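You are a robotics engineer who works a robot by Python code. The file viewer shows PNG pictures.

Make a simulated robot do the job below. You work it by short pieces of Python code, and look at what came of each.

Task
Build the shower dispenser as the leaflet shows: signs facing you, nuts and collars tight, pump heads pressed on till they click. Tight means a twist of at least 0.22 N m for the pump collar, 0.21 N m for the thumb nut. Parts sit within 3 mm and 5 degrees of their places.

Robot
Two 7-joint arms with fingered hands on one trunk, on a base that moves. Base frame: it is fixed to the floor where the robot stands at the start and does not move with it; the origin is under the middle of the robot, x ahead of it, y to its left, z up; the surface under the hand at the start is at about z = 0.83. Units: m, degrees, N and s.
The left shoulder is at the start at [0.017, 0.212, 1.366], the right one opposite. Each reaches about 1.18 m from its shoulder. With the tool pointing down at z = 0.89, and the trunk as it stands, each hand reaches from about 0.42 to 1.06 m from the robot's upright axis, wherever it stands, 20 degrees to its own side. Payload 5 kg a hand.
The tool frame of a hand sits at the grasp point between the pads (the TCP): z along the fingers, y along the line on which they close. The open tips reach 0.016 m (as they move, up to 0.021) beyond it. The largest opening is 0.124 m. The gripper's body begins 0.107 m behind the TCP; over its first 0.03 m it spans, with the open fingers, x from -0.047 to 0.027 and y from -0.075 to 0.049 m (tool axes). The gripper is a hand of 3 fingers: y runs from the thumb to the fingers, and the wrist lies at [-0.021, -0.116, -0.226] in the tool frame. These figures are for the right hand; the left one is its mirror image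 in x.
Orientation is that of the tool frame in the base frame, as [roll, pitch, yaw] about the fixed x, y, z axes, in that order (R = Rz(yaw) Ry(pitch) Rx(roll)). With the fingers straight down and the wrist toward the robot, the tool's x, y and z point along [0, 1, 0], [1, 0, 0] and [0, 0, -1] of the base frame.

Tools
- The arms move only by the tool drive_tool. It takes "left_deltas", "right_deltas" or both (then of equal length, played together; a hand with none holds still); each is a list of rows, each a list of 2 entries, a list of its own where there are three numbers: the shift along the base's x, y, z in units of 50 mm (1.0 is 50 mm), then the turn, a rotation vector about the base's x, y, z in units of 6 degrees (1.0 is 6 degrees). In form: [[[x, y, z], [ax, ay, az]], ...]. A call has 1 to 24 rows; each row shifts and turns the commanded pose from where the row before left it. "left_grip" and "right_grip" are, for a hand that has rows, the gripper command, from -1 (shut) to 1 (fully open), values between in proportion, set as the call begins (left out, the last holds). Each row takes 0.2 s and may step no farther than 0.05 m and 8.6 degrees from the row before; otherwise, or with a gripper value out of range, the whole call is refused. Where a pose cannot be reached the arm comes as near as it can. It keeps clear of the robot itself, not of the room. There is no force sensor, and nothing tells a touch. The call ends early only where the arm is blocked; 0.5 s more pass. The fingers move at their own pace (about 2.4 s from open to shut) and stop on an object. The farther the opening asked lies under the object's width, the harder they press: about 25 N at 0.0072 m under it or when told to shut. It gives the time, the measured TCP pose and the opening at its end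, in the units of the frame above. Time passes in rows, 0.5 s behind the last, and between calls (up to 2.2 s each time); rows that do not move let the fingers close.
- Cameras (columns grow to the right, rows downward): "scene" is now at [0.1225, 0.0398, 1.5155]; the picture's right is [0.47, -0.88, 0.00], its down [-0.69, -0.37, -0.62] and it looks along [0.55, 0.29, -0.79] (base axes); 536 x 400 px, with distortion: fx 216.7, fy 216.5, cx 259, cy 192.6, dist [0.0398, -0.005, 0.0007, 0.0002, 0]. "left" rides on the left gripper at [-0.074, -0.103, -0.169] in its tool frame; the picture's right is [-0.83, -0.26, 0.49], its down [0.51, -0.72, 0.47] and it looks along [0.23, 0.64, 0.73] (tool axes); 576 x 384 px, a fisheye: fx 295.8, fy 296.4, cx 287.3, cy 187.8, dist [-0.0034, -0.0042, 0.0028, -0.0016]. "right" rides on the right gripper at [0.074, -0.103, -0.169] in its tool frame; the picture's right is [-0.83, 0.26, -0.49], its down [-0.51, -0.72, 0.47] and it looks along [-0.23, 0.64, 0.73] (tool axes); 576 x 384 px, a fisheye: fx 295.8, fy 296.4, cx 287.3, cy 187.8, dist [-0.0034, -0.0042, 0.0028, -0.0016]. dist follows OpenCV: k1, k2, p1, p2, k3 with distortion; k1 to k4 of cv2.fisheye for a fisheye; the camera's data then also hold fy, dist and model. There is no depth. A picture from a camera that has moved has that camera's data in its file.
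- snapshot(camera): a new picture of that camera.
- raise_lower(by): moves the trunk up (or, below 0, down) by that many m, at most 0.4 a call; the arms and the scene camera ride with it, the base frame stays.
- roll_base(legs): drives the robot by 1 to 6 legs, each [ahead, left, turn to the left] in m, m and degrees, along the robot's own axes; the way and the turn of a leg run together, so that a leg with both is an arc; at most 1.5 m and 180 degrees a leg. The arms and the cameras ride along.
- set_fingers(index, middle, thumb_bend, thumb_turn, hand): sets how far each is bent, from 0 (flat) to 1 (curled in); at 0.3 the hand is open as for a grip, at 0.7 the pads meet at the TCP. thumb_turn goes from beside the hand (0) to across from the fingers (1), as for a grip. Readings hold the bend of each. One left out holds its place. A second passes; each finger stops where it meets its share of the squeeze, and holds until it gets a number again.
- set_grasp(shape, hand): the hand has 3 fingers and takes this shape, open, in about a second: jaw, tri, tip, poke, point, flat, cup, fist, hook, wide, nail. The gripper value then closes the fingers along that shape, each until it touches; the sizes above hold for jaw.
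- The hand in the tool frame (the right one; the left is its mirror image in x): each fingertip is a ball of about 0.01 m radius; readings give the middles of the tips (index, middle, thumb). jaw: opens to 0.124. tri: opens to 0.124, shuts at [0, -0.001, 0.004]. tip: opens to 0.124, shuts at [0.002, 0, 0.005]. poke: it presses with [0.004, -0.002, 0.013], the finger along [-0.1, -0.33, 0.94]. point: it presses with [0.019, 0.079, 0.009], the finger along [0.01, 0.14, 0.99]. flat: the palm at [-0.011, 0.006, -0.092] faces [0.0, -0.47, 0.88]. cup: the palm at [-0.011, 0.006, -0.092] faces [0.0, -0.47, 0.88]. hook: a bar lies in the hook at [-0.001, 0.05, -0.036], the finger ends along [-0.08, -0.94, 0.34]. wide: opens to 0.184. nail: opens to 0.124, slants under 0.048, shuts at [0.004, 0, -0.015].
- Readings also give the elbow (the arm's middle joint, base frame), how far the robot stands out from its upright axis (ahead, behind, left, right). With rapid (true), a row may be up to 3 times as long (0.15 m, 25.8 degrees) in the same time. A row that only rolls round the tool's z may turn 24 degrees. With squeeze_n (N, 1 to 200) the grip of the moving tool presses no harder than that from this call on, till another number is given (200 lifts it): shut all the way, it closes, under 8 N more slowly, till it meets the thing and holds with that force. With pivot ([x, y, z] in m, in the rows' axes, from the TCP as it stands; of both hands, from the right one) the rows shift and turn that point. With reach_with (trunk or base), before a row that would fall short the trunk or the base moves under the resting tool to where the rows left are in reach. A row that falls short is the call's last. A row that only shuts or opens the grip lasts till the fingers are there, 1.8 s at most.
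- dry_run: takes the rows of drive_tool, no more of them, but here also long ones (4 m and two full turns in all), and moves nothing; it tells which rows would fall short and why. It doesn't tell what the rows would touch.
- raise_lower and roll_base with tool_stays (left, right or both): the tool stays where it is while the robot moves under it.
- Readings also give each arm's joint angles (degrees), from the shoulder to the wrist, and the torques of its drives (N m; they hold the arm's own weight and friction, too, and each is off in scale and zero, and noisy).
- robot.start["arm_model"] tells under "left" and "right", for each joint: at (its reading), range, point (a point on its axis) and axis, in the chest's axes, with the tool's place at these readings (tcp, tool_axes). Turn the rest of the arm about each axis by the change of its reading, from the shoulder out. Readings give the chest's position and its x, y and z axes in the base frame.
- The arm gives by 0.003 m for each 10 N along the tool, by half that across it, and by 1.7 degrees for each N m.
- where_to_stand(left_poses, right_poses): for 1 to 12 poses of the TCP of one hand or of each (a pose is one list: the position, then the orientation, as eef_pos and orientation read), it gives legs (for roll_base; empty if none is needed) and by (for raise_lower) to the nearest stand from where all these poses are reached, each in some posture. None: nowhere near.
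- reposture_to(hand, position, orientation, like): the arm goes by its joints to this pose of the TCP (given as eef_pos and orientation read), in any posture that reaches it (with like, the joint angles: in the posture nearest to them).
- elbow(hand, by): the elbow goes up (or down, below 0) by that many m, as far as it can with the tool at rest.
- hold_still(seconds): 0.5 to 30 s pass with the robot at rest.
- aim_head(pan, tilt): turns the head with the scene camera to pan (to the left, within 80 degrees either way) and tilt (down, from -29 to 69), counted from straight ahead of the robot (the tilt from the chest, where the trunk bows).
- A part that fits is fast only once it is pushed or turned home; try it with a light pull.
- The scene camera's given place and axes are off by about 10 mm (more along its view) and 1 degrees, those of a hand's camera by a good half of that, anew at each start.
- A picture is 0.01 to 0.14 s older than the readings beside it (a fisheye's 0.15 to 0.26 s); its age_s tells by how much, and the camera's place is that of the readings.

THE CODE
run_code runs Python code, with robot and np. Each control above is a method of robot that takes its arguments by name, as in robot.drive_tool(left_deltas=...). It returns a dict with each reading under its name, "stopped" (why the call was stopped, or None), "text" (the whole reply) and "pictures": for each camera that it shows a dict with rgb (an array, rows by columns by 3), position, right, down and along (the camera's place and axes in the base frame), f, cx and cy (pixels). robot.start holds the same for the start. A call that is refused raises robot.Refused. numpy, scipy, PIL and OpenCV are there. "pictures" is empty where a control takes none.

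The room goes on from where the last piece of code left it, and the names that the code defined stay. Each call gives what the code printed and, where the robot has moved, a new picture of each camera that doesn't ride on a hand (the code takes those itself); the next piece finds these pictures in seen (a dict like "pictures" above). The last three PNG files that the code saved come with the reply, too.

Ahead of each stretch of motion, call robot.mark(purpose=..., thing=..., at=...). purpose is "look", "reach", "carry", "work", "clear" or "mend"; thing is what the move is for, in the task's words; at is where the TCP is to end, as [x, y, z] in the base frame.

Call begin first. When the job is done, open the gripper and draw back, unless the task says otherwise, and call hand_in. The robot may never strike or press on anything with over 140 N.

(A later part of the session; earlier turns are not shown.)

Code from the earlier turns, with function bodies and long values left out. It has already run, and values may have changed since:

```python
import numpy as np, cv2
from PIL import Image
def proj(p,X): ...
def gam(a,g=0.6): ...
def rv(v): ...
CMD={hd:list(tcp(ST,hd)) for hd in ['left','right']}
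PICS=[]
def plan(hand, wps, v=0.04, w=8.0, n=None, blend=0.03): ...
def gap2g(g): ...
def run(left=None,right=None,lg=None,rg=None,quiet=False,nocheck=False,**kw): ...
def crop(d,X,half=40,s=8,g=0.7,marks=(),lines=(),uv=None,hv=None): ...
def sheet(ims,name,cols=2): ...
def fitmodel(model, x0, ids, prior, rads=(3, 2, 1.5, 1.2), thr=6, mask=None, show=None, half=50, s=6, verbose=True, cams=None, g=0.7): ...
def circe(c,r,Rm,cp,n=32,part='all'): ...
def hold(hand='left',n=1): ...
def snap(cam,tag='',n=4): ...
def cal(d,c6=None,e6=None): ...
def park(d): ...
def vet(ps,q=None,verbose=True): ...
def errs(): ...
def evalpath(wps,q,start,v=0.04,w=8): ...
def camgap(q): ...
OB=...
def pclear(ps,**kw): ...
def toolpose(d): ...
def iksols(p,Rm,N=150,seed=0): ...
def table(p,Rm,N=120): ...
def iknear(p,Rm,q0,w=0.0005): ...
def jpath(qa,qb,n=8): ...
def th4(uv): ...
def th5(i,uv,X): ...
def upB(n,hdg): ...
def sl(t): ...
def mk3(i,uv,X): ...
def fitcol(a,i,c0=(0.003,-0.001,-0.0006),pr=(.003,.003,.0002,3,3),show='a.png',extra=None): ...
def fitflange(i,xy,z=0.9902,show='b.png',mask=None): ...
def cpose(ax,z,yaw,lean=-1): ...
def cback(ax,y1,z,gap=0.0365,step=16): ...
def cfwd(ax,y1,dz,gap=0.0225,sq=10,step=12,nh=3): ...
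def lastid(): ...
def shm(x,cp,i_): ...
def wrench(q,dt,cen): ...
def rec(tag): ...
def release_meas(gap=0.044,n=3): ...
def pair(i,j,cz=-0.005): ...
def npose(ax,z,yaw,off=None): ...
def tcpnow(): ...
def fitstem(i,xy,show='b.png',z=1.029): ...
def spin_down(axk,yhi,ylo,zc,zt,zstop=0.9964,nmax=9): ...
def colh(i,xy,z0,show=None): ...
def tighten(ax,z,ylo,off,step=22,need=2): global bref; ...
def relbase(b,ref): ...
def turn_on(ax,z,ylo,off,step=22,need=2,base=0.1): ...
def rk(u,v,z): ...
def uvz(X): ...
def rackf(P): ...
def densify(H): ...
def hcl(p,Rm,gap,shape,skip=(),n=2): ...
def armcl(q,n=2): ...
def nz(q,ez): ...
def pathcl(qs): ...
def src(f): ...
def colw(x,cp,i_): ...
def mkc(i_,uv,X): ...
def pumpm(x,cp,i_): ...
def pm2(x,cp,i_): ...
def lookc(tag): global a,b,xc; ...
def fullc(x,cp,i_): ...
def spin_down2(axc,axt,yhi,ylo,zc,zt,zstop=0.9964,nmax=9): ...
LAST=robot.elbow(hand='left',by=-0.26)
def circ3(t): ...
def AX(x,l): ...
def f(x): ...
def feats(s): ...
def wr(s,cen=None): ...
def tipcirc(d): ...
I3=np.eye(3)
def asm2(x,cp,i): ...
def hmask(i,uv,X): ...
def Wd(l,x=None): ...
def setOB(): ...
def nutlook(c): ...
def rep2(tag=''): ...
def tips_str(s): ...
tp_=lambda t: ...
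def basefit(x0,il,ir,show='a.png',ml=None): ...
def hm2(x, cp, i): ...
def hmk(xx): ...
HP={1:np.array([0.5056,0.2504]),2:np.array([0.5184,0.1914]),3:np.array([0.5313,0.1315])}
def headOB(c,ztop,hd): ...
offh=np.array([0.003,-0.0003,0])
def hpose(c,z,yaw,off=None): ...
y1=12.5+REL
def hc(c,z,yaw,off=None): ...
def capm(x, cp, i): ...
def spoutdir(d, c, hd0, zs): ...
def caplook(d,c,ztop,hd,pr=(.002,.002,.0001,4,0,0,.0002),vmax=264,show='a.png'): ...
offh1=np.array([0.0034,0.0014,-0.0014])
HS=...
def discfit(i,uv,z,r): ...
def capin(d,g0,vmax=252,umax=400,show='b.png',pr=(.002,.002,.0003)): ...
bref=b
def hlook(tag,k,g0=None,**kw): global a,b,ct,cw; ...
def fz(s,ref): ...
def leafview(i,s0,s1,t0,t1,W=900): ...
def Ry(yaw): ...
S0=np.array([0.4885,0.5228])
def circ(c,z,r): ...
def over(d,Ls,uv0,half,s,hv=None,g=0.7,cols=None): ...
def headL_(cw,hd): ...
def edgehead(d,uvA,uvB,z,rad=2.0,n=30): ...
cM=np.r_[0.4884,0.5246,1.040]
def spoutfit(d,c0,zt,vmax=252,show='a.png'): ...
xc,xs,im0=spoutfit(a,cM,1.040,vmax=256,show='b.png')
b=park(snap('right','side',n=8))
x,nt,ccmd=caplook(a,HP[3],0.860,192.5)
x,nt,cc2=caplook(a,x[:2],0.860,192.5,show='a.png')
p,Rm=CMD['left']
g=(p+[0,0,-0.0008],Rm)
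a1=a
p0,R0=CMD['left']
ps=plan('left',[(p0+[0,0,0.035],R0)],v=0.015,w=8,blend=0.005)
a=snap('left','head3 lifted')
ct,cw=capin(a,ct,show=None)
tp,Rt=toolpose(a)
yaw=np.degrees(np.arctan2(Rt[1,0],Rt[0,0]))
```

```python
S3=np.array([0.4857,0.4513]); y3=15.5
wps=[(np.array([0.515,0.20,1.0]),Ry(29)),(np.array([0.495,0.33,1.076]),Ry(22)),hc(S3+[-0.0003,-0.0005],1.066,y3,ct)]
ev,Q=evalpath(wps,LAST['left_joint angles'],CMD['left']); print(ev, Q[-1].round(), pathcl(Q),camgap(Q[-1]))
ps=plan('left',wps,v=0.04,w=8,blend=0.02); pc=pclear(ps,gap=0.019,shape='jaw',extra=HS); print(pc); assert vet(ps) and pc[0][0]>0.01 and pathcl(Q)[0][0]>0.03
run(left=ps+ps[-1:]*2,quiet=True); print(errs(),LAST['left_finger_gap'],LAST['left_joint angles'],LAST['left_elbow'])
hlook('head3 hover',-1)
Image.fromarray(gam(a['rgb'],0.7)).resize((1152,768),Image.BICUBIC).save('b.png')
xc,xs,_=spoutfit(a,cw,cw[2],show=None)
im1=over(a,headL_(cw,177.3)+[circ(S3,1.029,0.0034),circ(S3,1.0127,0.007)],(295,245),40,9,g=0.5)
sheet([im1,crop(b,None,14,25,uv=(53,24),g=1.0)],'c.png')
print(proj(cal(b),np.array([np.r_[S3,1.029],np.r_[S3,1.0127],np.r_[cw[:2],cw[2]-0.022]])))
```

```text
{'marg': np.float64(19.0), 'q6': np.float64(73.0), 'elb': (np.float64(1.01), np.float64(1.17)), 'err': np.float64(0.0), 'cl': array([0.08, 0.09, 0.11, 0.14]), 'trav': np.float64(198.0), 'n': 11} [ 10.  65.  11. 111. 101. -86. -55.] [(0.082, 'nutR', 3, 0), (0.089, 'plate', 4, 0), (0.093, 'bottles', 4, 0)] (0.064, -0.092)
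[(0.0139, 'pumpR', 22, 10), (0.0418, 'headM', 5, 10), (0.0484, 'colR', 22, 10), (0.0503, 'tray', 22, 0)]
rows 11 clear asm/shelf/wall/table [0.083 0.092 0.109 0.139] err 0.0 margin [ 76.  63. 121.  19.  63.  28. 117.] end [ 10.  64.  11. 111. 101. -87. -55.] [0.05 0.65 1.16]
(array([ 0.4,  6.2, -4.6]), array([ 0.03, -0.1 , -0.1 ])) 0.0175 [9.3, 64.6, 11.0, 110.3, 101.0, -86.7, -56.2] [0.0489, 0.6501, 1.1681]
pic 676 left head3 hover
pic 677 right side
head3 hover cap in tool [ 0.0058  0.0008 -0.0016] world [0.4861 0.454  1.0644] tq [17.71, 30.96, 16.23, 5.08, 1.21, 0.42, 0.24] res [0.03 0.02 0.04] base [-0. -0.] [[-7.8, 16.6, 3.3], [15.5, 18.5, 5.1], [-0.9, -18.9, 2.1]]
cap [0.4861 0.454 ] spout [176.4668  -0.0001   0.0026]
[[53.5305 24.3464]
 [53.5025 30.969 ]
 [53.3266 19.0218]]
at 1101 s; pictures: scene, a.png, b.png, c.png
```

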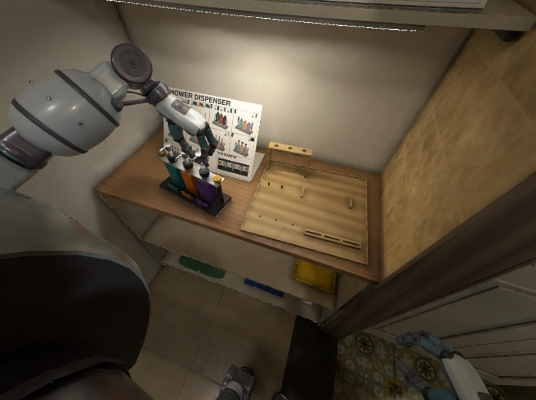

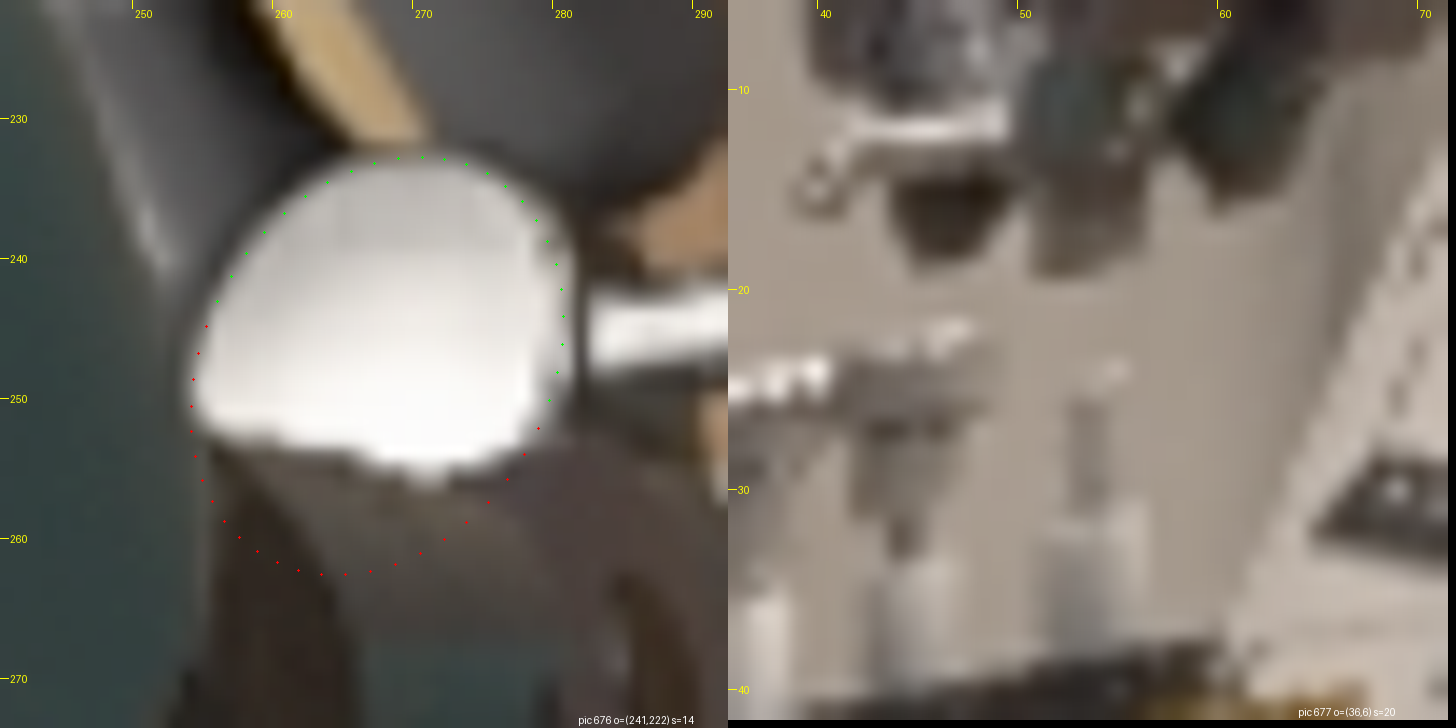

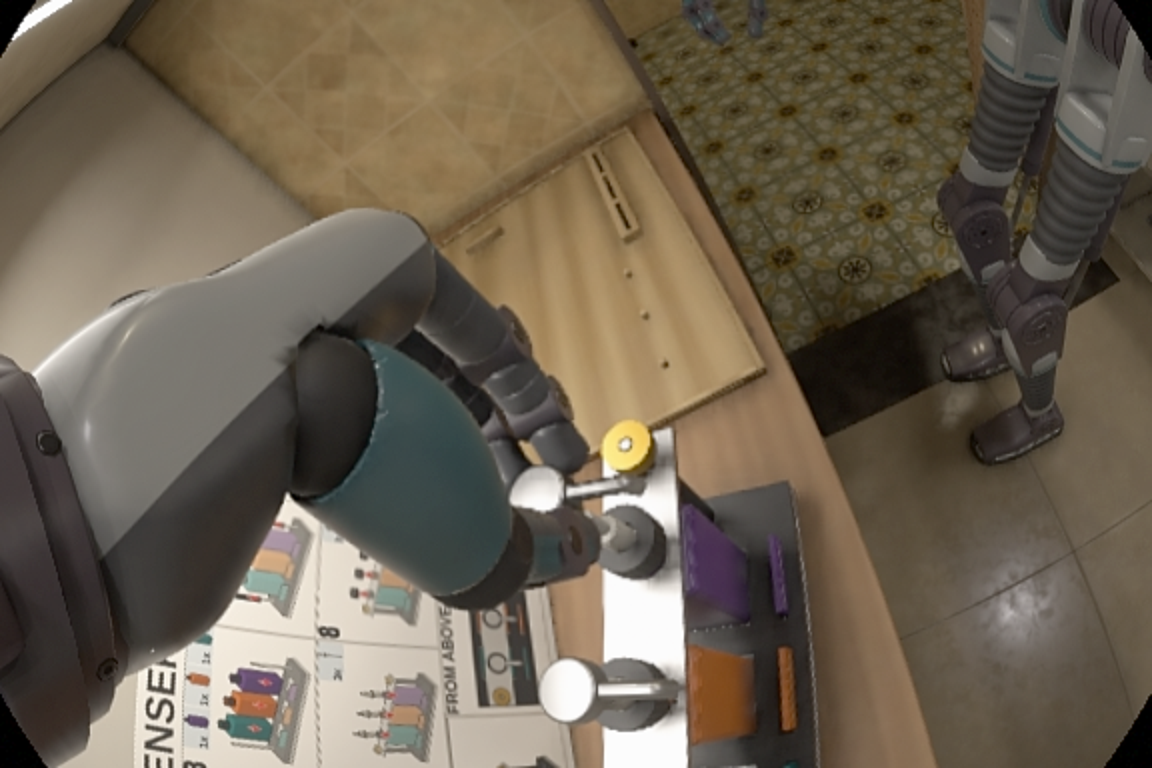

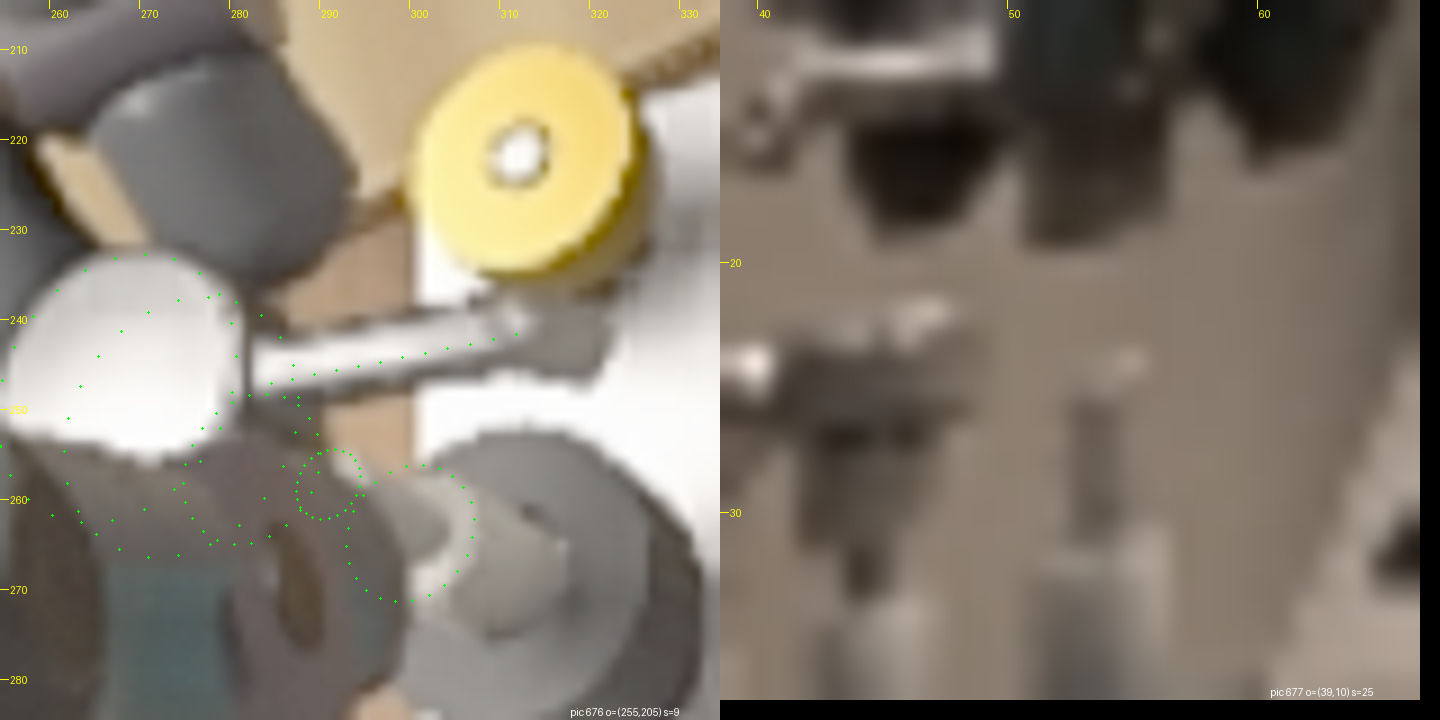

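```python
p,Rm=CMD['left']
g=(p+[0.0,-0.0018,-0.0125],Rm)
ps=plan('left',[g],v=0.007,w=8,blend=0.002); print(len(ps))
run(left=ps,quiet=True); print(errs(),LAST['left_finger_gap']); free3=LAST
hlook('head3 at tip',-1)
im1=over(a,headL_(cw,177.3)+[circ(S3,1.0127,0.007)],(295,245),40,9,g=0.5)
sheet([im1,crop(b,None,14,25,uv=(53,24),g=1.0)],'a.png')
```

```text
3
(array([ 0.9,  4. , -3.4]), array([ 0.03, -0.1 ,  0.  ])) 0.0175
pic 678 left head3 at tip
pic 679 right side
head3 at tip cap in tool [ 0.0057  0.0007 -0.0016] world [0.4866 0.4504 1.0526] tq [17.07, 30.25, 16.32, 5.36, 1.12, 0.45, 0.2] res [-0.06  0.05 -0.  ] base [-0.02 -0.01] [[-7.8, 16.6, 3.3], [15.5, 18.5, 5.1], [-0.9, -18.9, 2.1]]
at 1102 s; pictures: scene, a.png
```

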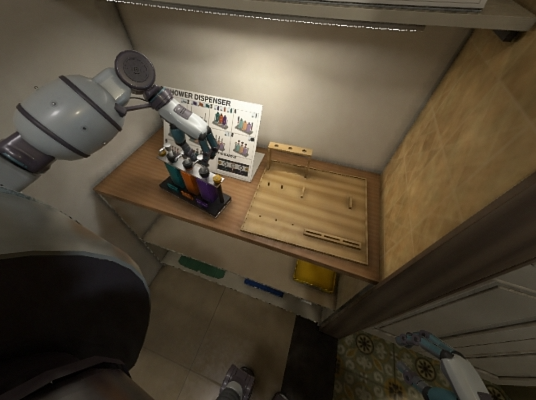

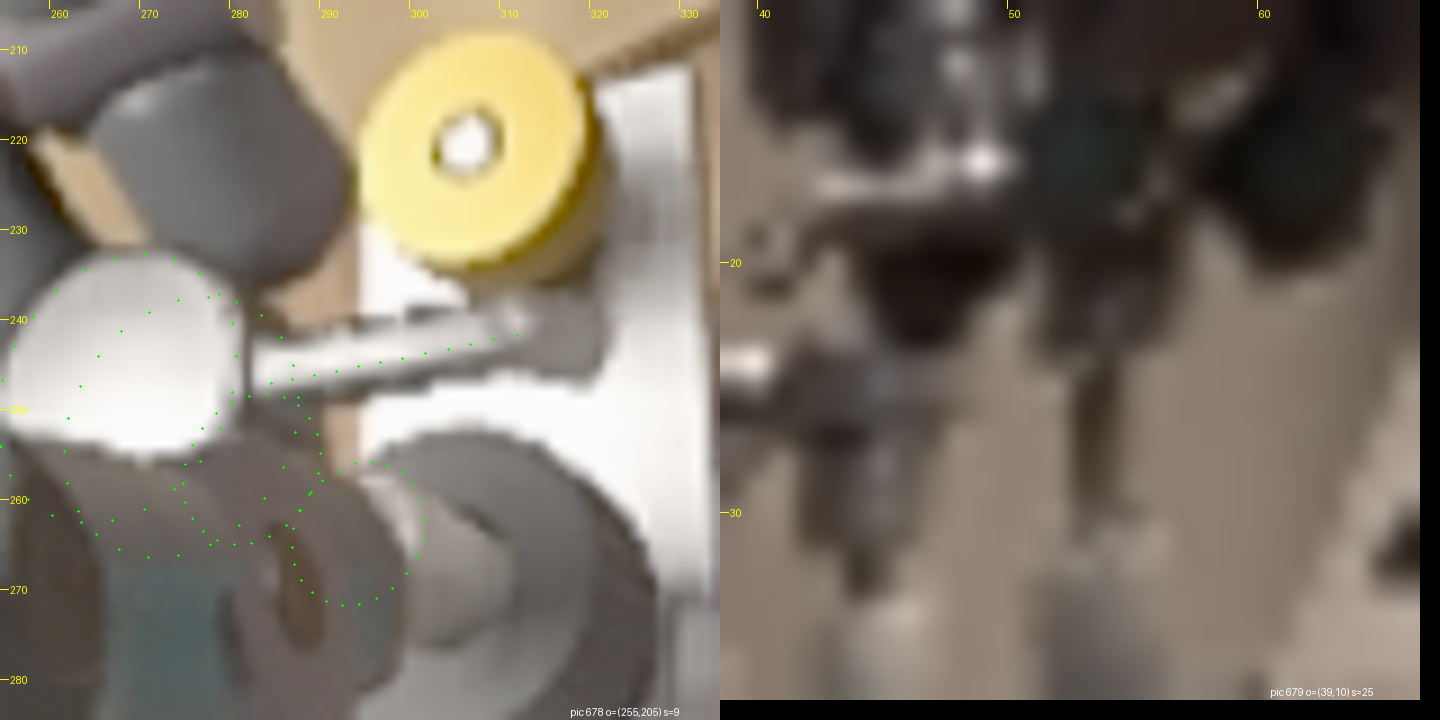

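```python
p,Rm=CMD['left']
ps=[(p+[0,0.0006,-0.002],Rm),(p+[0,0.0006,-0.0045],Rm),(p+[0,0.0006,-0.007],Rm)]
run(left=ps,quiet=True); print(errs(),CMD['left'][0],LAST['left_eef_pos'],LAST['left_finger_gap'],fz(LAST,free3))
hlook('head3 on stem',-1)
xc,xs,im1=spoutfit(a,cw,cw[2],show=None)
im1=over(a,headL_(cw,177.3)+[circ(S3,1.0127,0.007)],(295,245),40,9,g=0.5)
sheet([im1,crop(b,None,14,25,uv=(53,26),g=1.0)],'a.png')
```

```text
(array([ 0.8,  4.9, -1. ]), array([ 0.05, -0.19,  0.  ])) [0.4794 0.4456 1.0474] [0.4802, 0.4505, 1.0464] 0.0172 [-0.3 -0.3 -3.5]
pic 680 left head3 on stem
pic 681 right side
head3 on stem cap in tool [ 0.0059  0.001  -0.0017] world [0.4869 0.4508 1.0479] tq [14.95, 29.07, 14.96, 4.8, 0.85, 0.21, 0.17] res [-0.33 -0.18 -0.03] base [-0.01 -0.01] [[-8.9, 16.6, 3.7], [15.5, 18.5, 5.1], [-0.3, -18.6, 2.5]]
cap [0.4869 0.4508] spout [177.3396   0.0002   0.0034]
at 1103 s; pictures: scene, a.png
```

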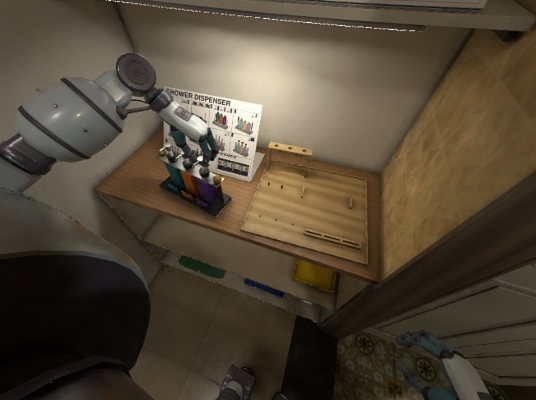

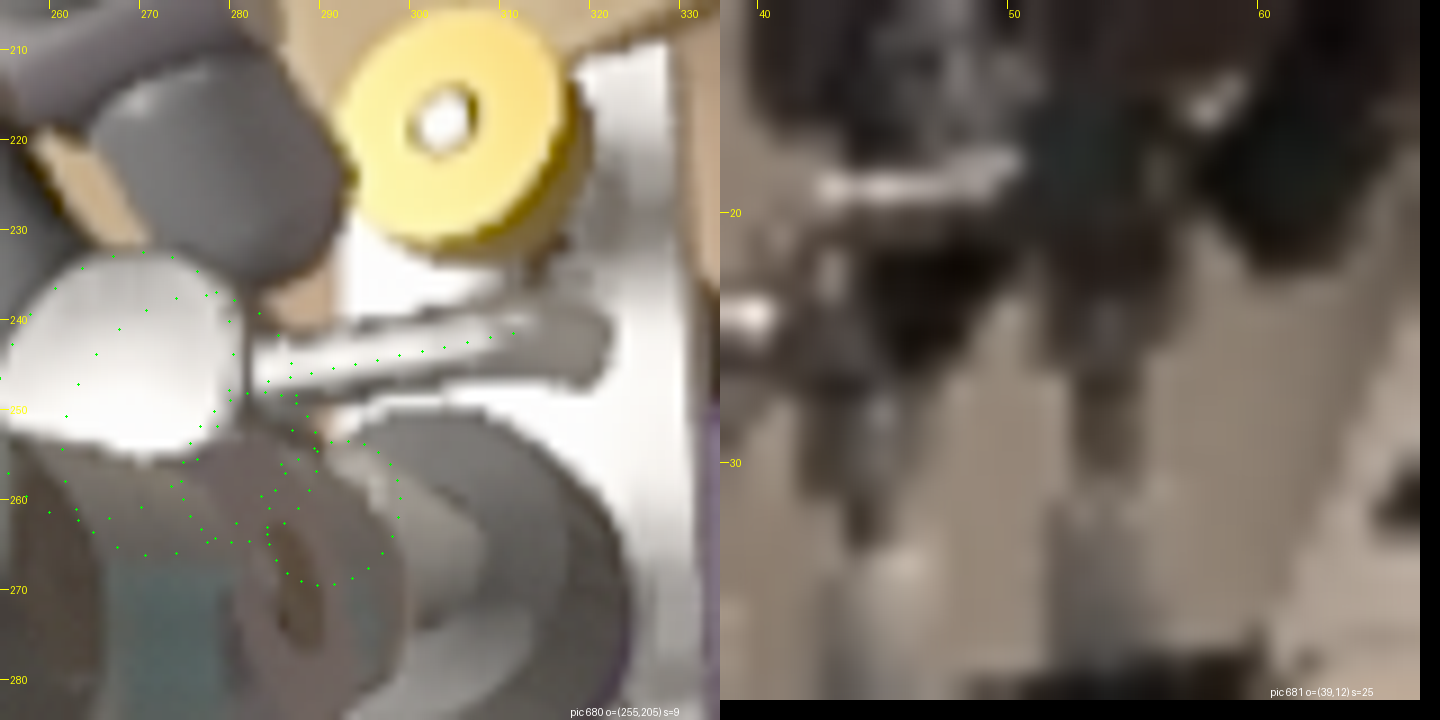

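```python
robot.mark(purpose='work',thing='pump head 3 on the purple pump',at=[0.480,0.451,1.038])
p,Rm=CMD['left']; c=p+Rm@[0.0055,0.001,0]
ps=[(c+rv([0,0,t])@(p-c)+[-0.0004,0,dz],rv([0,0,t])@Rm) for t,dz in ((-0.6,-0.0025),(-1.2,-0.005))]
run(left=ps,quiet=True); print(errs(),CMD['left'][0],LAST['left_eef_pos'],LAST['left_finger_gap'],fz(LAST,free3))
hlook('head3 deeper',-1)
xc,xs,im1=spoutfit(a,cw,cw[2],show=None)
```

```text
(array([0.8, 4.8, 1.4]), array([ 0.02, -0.1 ,  0.  ])) [0.4789 0.4458 1.0424] [0.4797, 0.4506, 1.0438] 0.0187 [-0.8 -1.6 -7.5]
pic 682 left head3 deeper
pic 683 right side
head3 deeper cap in tool [ 0.0064  0.0018 -0.0017] world [0.4861 0.4508 1.0449] tq [13.07, 28.71, 12.45, 4.39, 0.76, -0.01, 0.18] res [-0.44 -0.38 -0.02] base [0.   0.08] [[-9.0, 15.0, 4.1], [16.0, 17.8, 4.3], [-0.3, -18.6, 2.5]]
cap [0.4858 0.4508] spout [173.1419   0.0019   0.0022]
at 1103 s; pictures: scene, a.png
```

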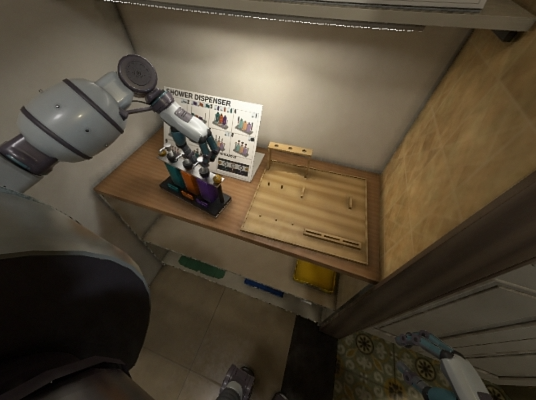

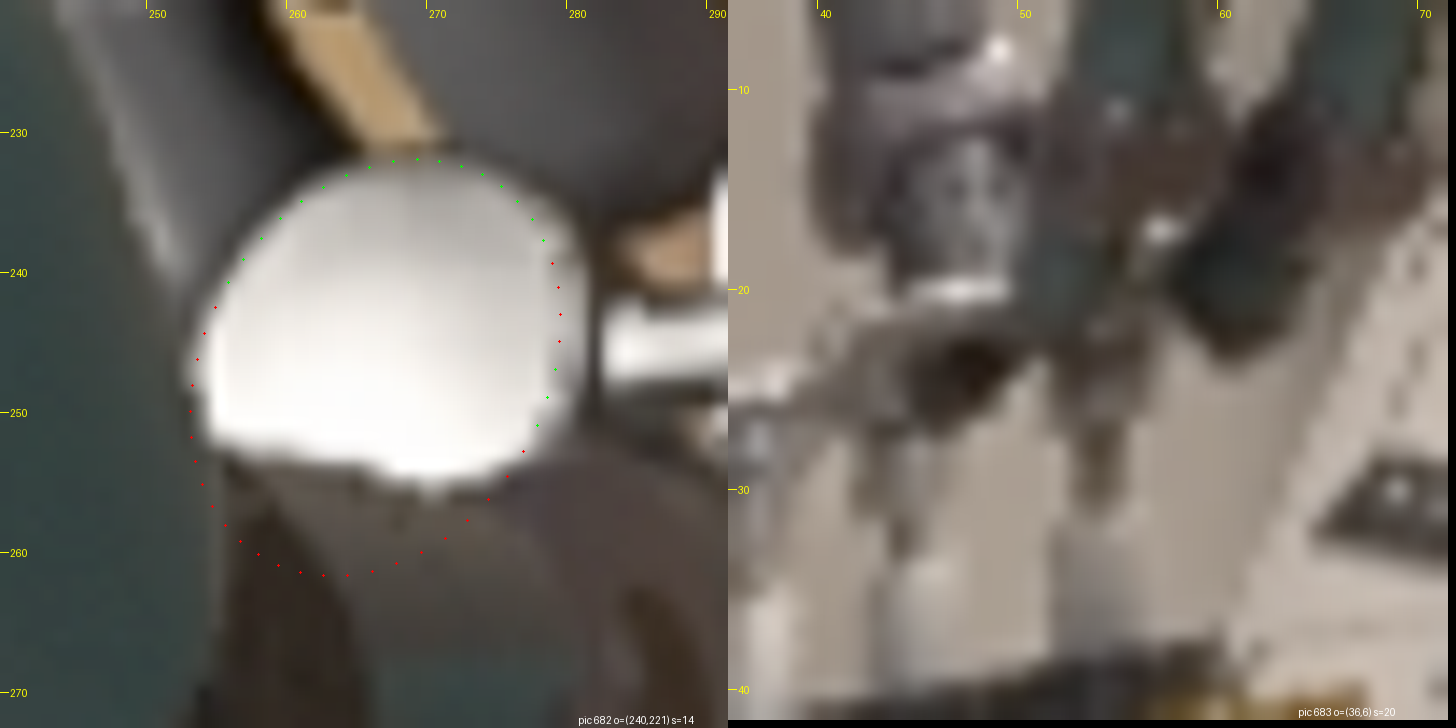

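```python
p,Rm=CMD['left']
ps=[(p,Rm)]+[(np.r_[p[:2],z],Rm) for z in (1.040,1.037,1.034,1.031,1.029)]
run(left=ps,lg=gap2g(0.008),squeeze_n=200,quiet=True); print(errs(),LAST['left_eef_pos'],LAST['left_finger_gap'],fz(LAST,free3))
hlook('head3 press',-1)
xc,xs,im1=spoutfit(a,cw,1.040,show='b.png')
```

```text
(array([-0.2,  4. ,  7.9]), array([ 0.1 , -0.39,  0.  ])) [0.4787, 0.4498, 1.0369] 0.0174 [  0.2  -3.4 -22.7]
pic 684 left head3 press
pic 685 right side
head3 press cap in tool [ 0.0069  0.0026 -0.0017] world [0.4864 0.4496 1.0393] tq [6.25, 23.87, 6.06, 2.56, -0.63, -0.45, 0.01] res [-1.83 -0.82 -0.19] base [-0.25  0.06] [[-8.7, 14.3, 3.1], [16.0, 17.8, 4.3], [-0.8, -16.9, 3.1]]
cap [0.4859 0.4501] spout [172.9631   0.0018   0.0021]
at 1105 s; pictures: scene, a.png, b.png
```

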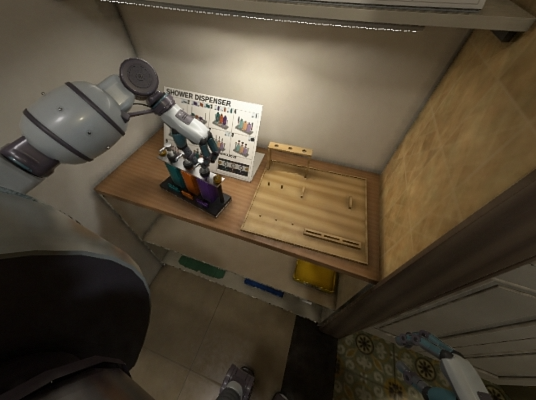

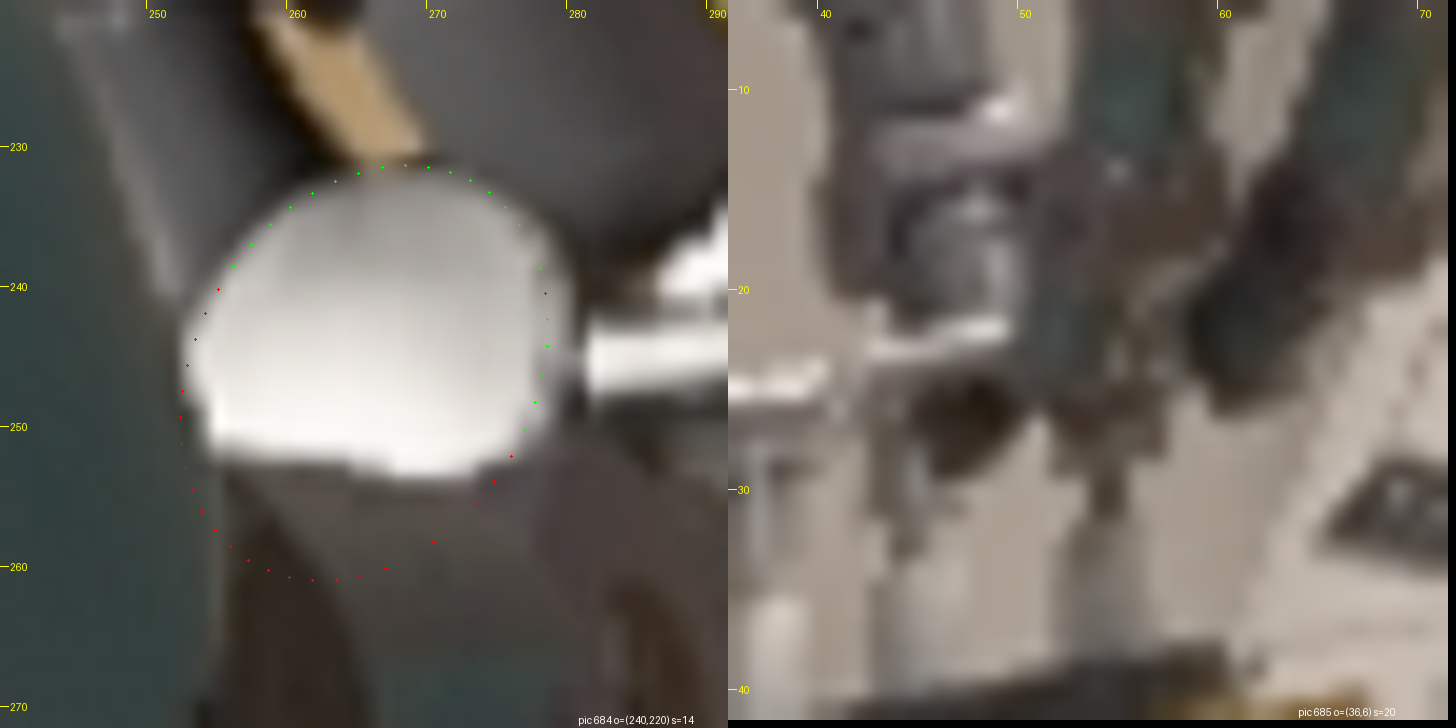

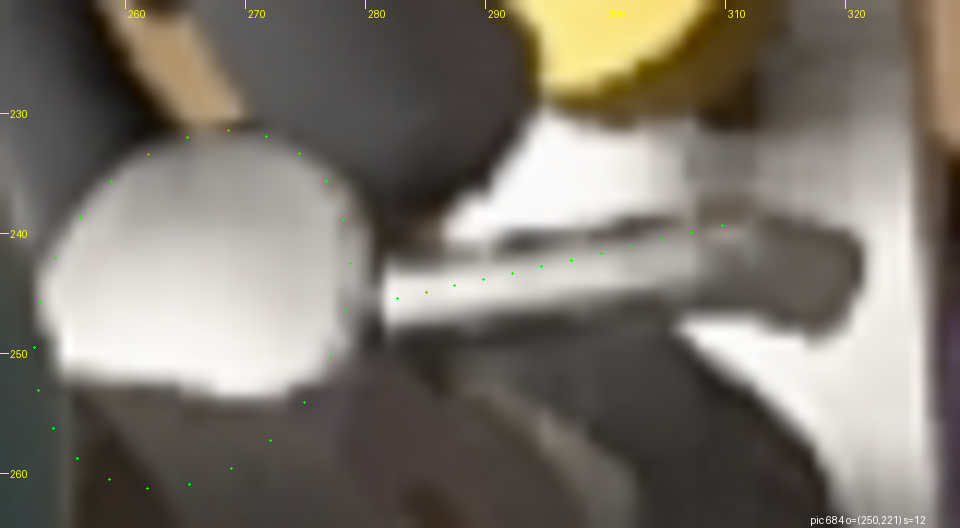

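```python
p,Rm=CMD['left']; c=p+Rm@[0.006,0.0018,0]
ps=[(np.r_[(c+rv([0,0,t])@(p-c))[:2],z],rv([0,0,t])@Rm) for t,z in ((0.5,1.036),(1.5,1.042),(2.0,1.0455))]
run(left=ps,quiet=True); print(errs(),LAST['left_eef_pos'],LAST['left_finger_gap'],fz(LAST,free3))
hlook('head3 pull',-1)
xc,xs,im1=spoutfit(a,cw,1.040,show='b.png')
```

```text
(array([ 0.1,  5.1, -5.2]), array([ 0.06, -0.19, -0.2 ])) [0.479, 0.4506, 1.0403] 0.016 [-0.8  0.2  6.4]
pic 686 left head3 pull
pic 687 right side
head3 pull cap in tool [ 0.0067  0.0014 -0.0017] world [0.4862 0.4514 1.0424] tq [20.4, 31.76, 18.66, 5.77, 1.93, 0.59, 0.21] res [0.74 0.2  0.01] base [-0.11  0.02] [[-8.2, 15.6, 4.1], [16.1, 19.0, 5.2], [-1.3, -17.4, 2.7]]
cap [0.4877 0.4499] spout [175.6011   0.0022   0.0022]
at 1106 s; pictures: scene, a.png, b.png
```

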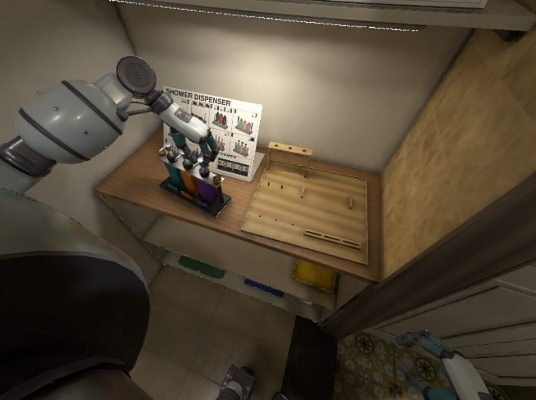

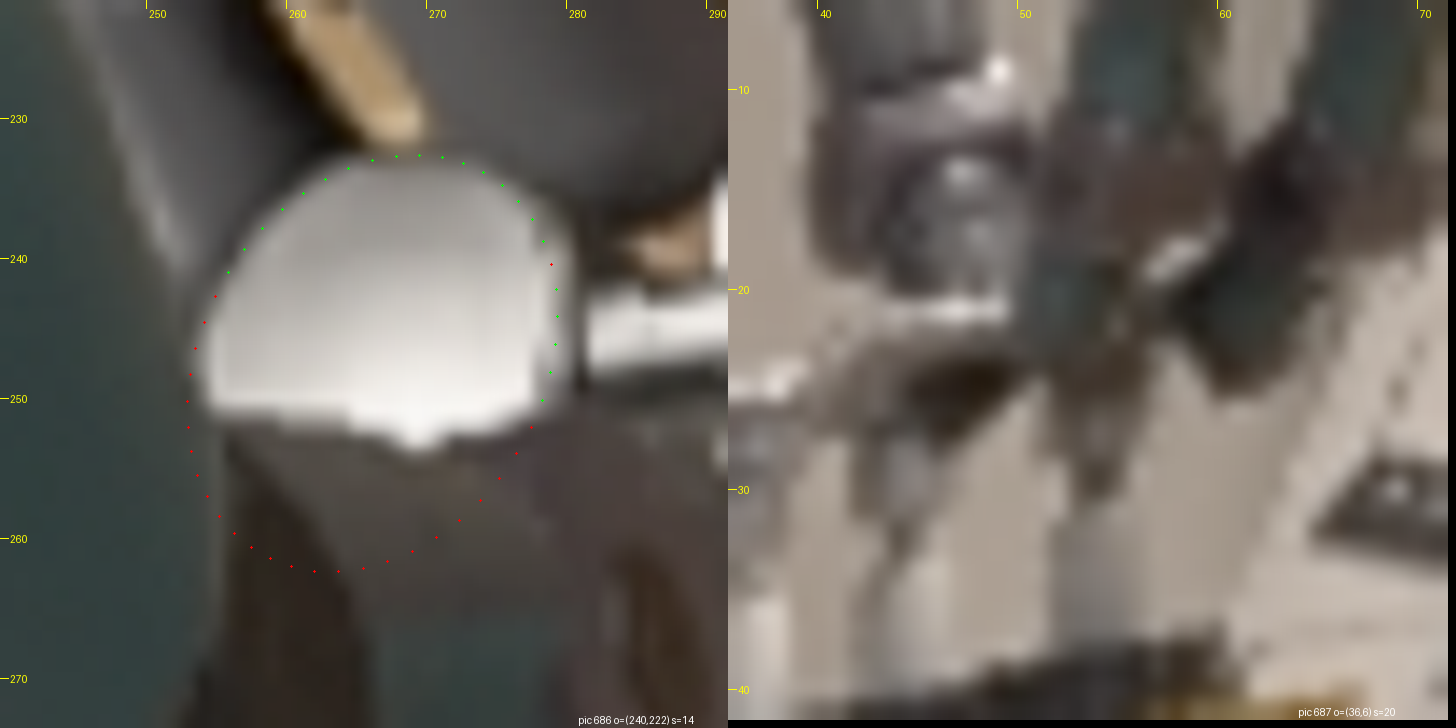

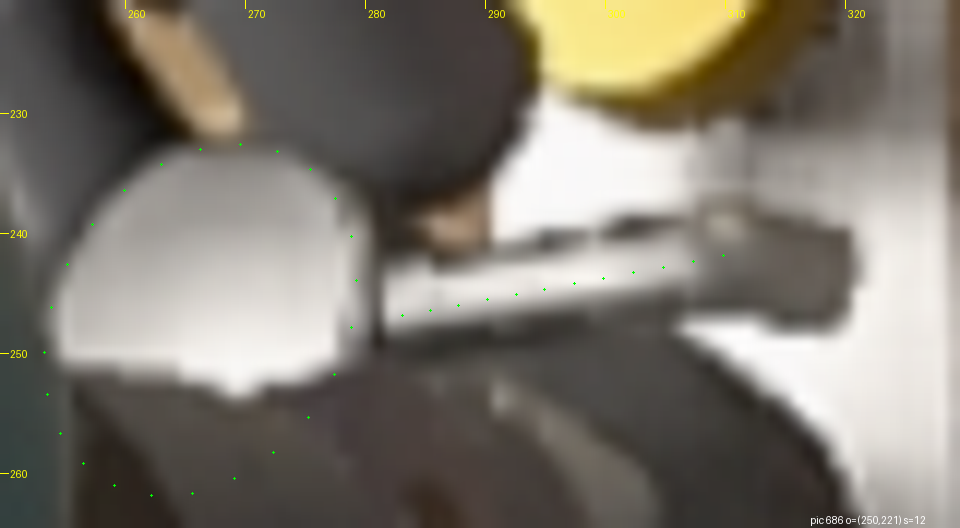

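```python
robot.mark(purpose='clear',thing='pump head 3',at=[0.48,0.451,1.08])
p,Rm=CMD['left']
ps=[(np.r_[p[:2],1.0418],Rm)]*4
run(left=ps,lg=gap2g(0.040),quiet=True); print(errs(),LAST['left_eef_pos'],LAST['left_finger_gap'],fz(LAST,free3))
a=snap('left','head3 on',n=8); b=park(snap('right','side',n=8)); print(relbase(b,bref['id']))
xc,xs,im1=spoutfit(a,np.r_[S3,1.04],1.040,vmax=262,show=None)
xM=fitmodel(lambda x,cp,i_:[circe(np.r_[x,1.040],0.0117,I3,cp,48)],S0,[a['id']],[.003,.003],rads=(3,2,1),thr=3,verbose=False); print('orange cap',xM)
im1=over(a,headL_(np.r_[xc,1.040],177.3)[::3],(290,245),40,9,g=0.7); im2=over(a,headL_(np.r_[xM,1.040],177.3)[::3],(290,343),40,9,g=0.7)
sheet([im1,im2],'a.png')
Image.fromarray(gam(a['rgb'],0.7)).resize((1152,768),Image.BICUBIC).save('b.png')
```

```text
(array([ 0.6,  3.8, -2.8]), array([ 0.08, -0.29, -0.2 ])) [0.4795, 0.4493, 1.039] 0.0399 [-0.3 -0.4 -0.3]
pic 688 left head3 on
pic 689 right side
[-0.01  0.02]
cap [0.4865 0.4499] spout [176.742    0.0022   0.0022]
orange cap [0.4892 0.523 ]
at 1107 s; pictures: scene, a.png, b.png
```

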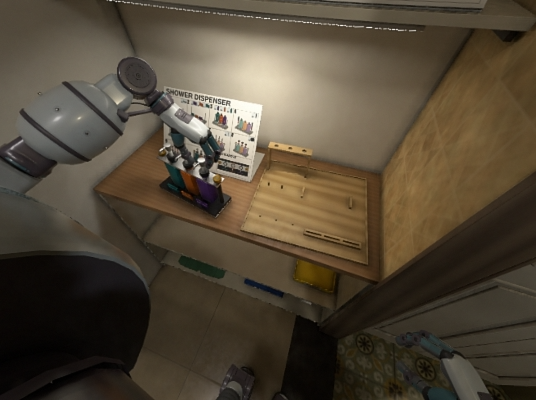

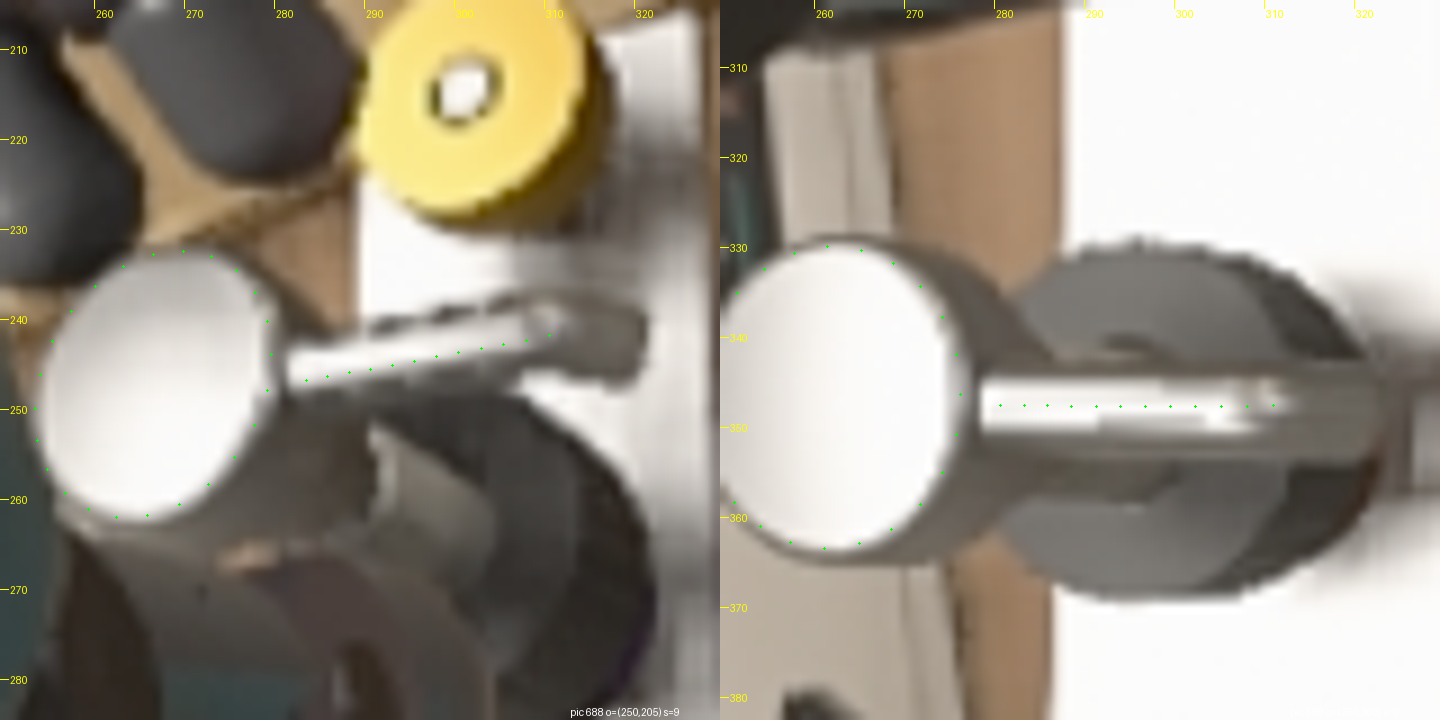

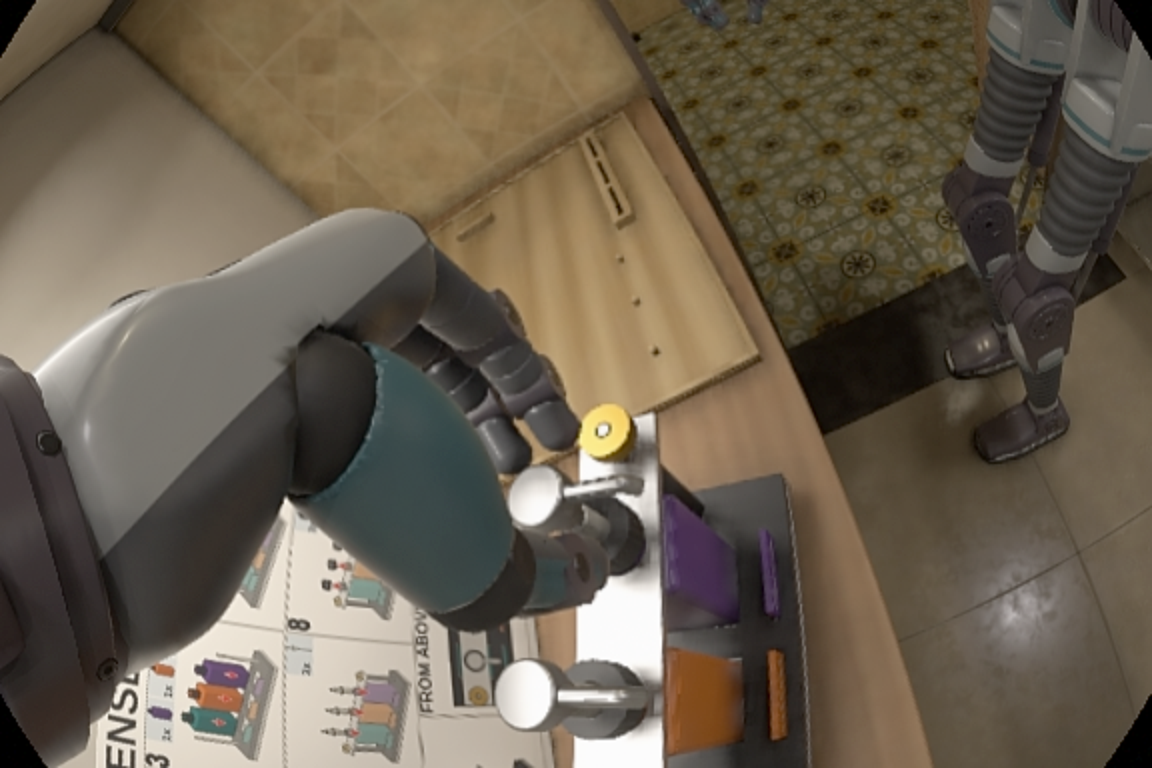

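```python
sheet([crop(PICS[654],None,60,6,uv=(375,295),hv=90,g=0.6),crop(PICS[688],None,60,6,uv=(365,295),hv=90,g=0.6)],'a.png')
```

```text
at 1107 s; pictures: a.png
```

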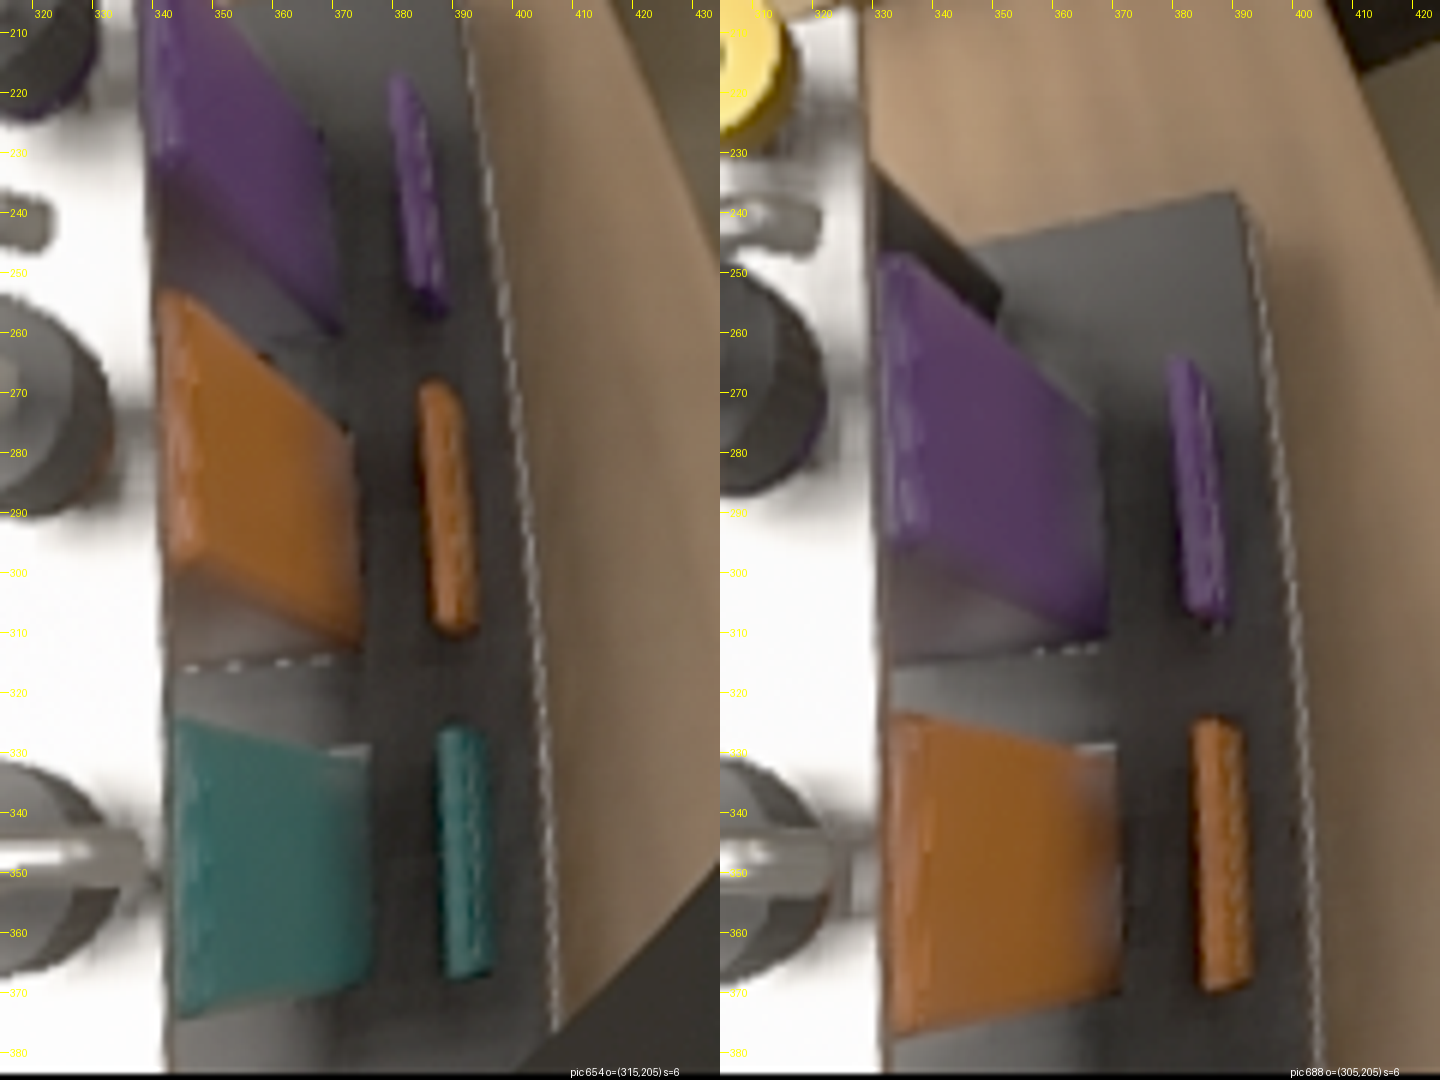

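```python
OB['headR']=headOB(np.array([0.486,0.4507]),1.040,177.3)
keys=np.array([Wd((-0.063,s*0.141,0.835)) for s in (-1,1)]+[Wd((0,s*0.072,1.04)) for s in (-1,1)]+[Wd((0,s*0.125,0.987)) for s in (-1,1)]+[Wd((-0.048,k*0.072,0.868)) for k in (-1,0,1)])
ca=cal(a); tp,Rt=toolpose(a)
def camat(p,Rm):
    c=dict(ca); c['position']=p+Rm@Rt.T@(np.array(ca['position'])-tp)
    for k in ('right','down','along'): c[k]=Rm@Rt.T@np.array(ca[k])
    return c
q0=LAST['left_joint angles']; p0,R0=CMD['left']; res=[]
for X in (0.26,0.30,0.34):
  for Y in (0.50,0.56,0.62):
    for Z in (1.04,1.10):
      for yaw in (60,80,100):
        for pit in (0,-20,-35):
            Rm=rv([0,pit,0])@Ry(yaw); p=np.array([X,Y,Z]); c=camat(p,Rm); uv=proj(c,keys)
            if uv[:,0].min()>315 and uv[:,0].max()<560 and uv[:,1].min()>10 and uv[:,1].max()<375:
                v=Wd((-0.048,0,0.868))-c['position']; res.append((X,Y,Z,yaw,pit,round(np.linalg.norm(v),3),round(np.degrees(np.arcsin(-v[2]/np.linalg.norm(v)))),uv[:,0].min().round()))
print(len(res))
for r in res:
    X,Y,Z,yaw,pit=r[:5]
    ev,Q=evalpath([(p0+[0,0,0.045],R0),(np.array([X,Y,Z]),rv([0,pit,0])@Ry(yaw))],q0,CMD['left'])
    print(r,ev['marg'],ev['err'],ev['cl'],ev['trav'],ev['n'],ev['elb'],camgap(Q[-1]))
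```

```text
3
(0.26, 0.62, 1.1, 100, -35, np.float64(0.477), 42, np.float64(330.0)) 11.0 0.0 [0.17 0.1  0.11 0.29] 237.0 14 (np.float64(0.96), np.float64(1.17)) (0.102, -0.045)
(0.3, 0.62, 1.1, 100, -35, np.float64(0.448), 45, np.float64(328.0)) 12.0 0.0 [0.17 0.1  0.11 0.29] 238.0 14 (np.float64(0.96), np.float64(1.17)) (0.105, -0.037)
(0.34, 0.62, 1.1, 100, -35, np.float64(0.42), 49, np.float64(325.0)) 13.0 0.0 [0.17 0.1  0.11 0.29] 238.0 14 (np.float64(0.96), np.float64(1.17)) (0.107, -0.03)
at 1107 s; pictures: none, as the robot has not moved
```

```python
op=[d['id'] for d in PICS if d['cam']=='left' and d['st']['left_finger_gap']>0.11 and d['st'].get('left_shape','jaw')=='jaw']; print(op)
sheet([Image.fromarray(gam(PICS[i]['rgb'],0.7)) for i in op[:2]],'a.png')
```

```text
[1]
at 1107 s; pictures: a.png
```

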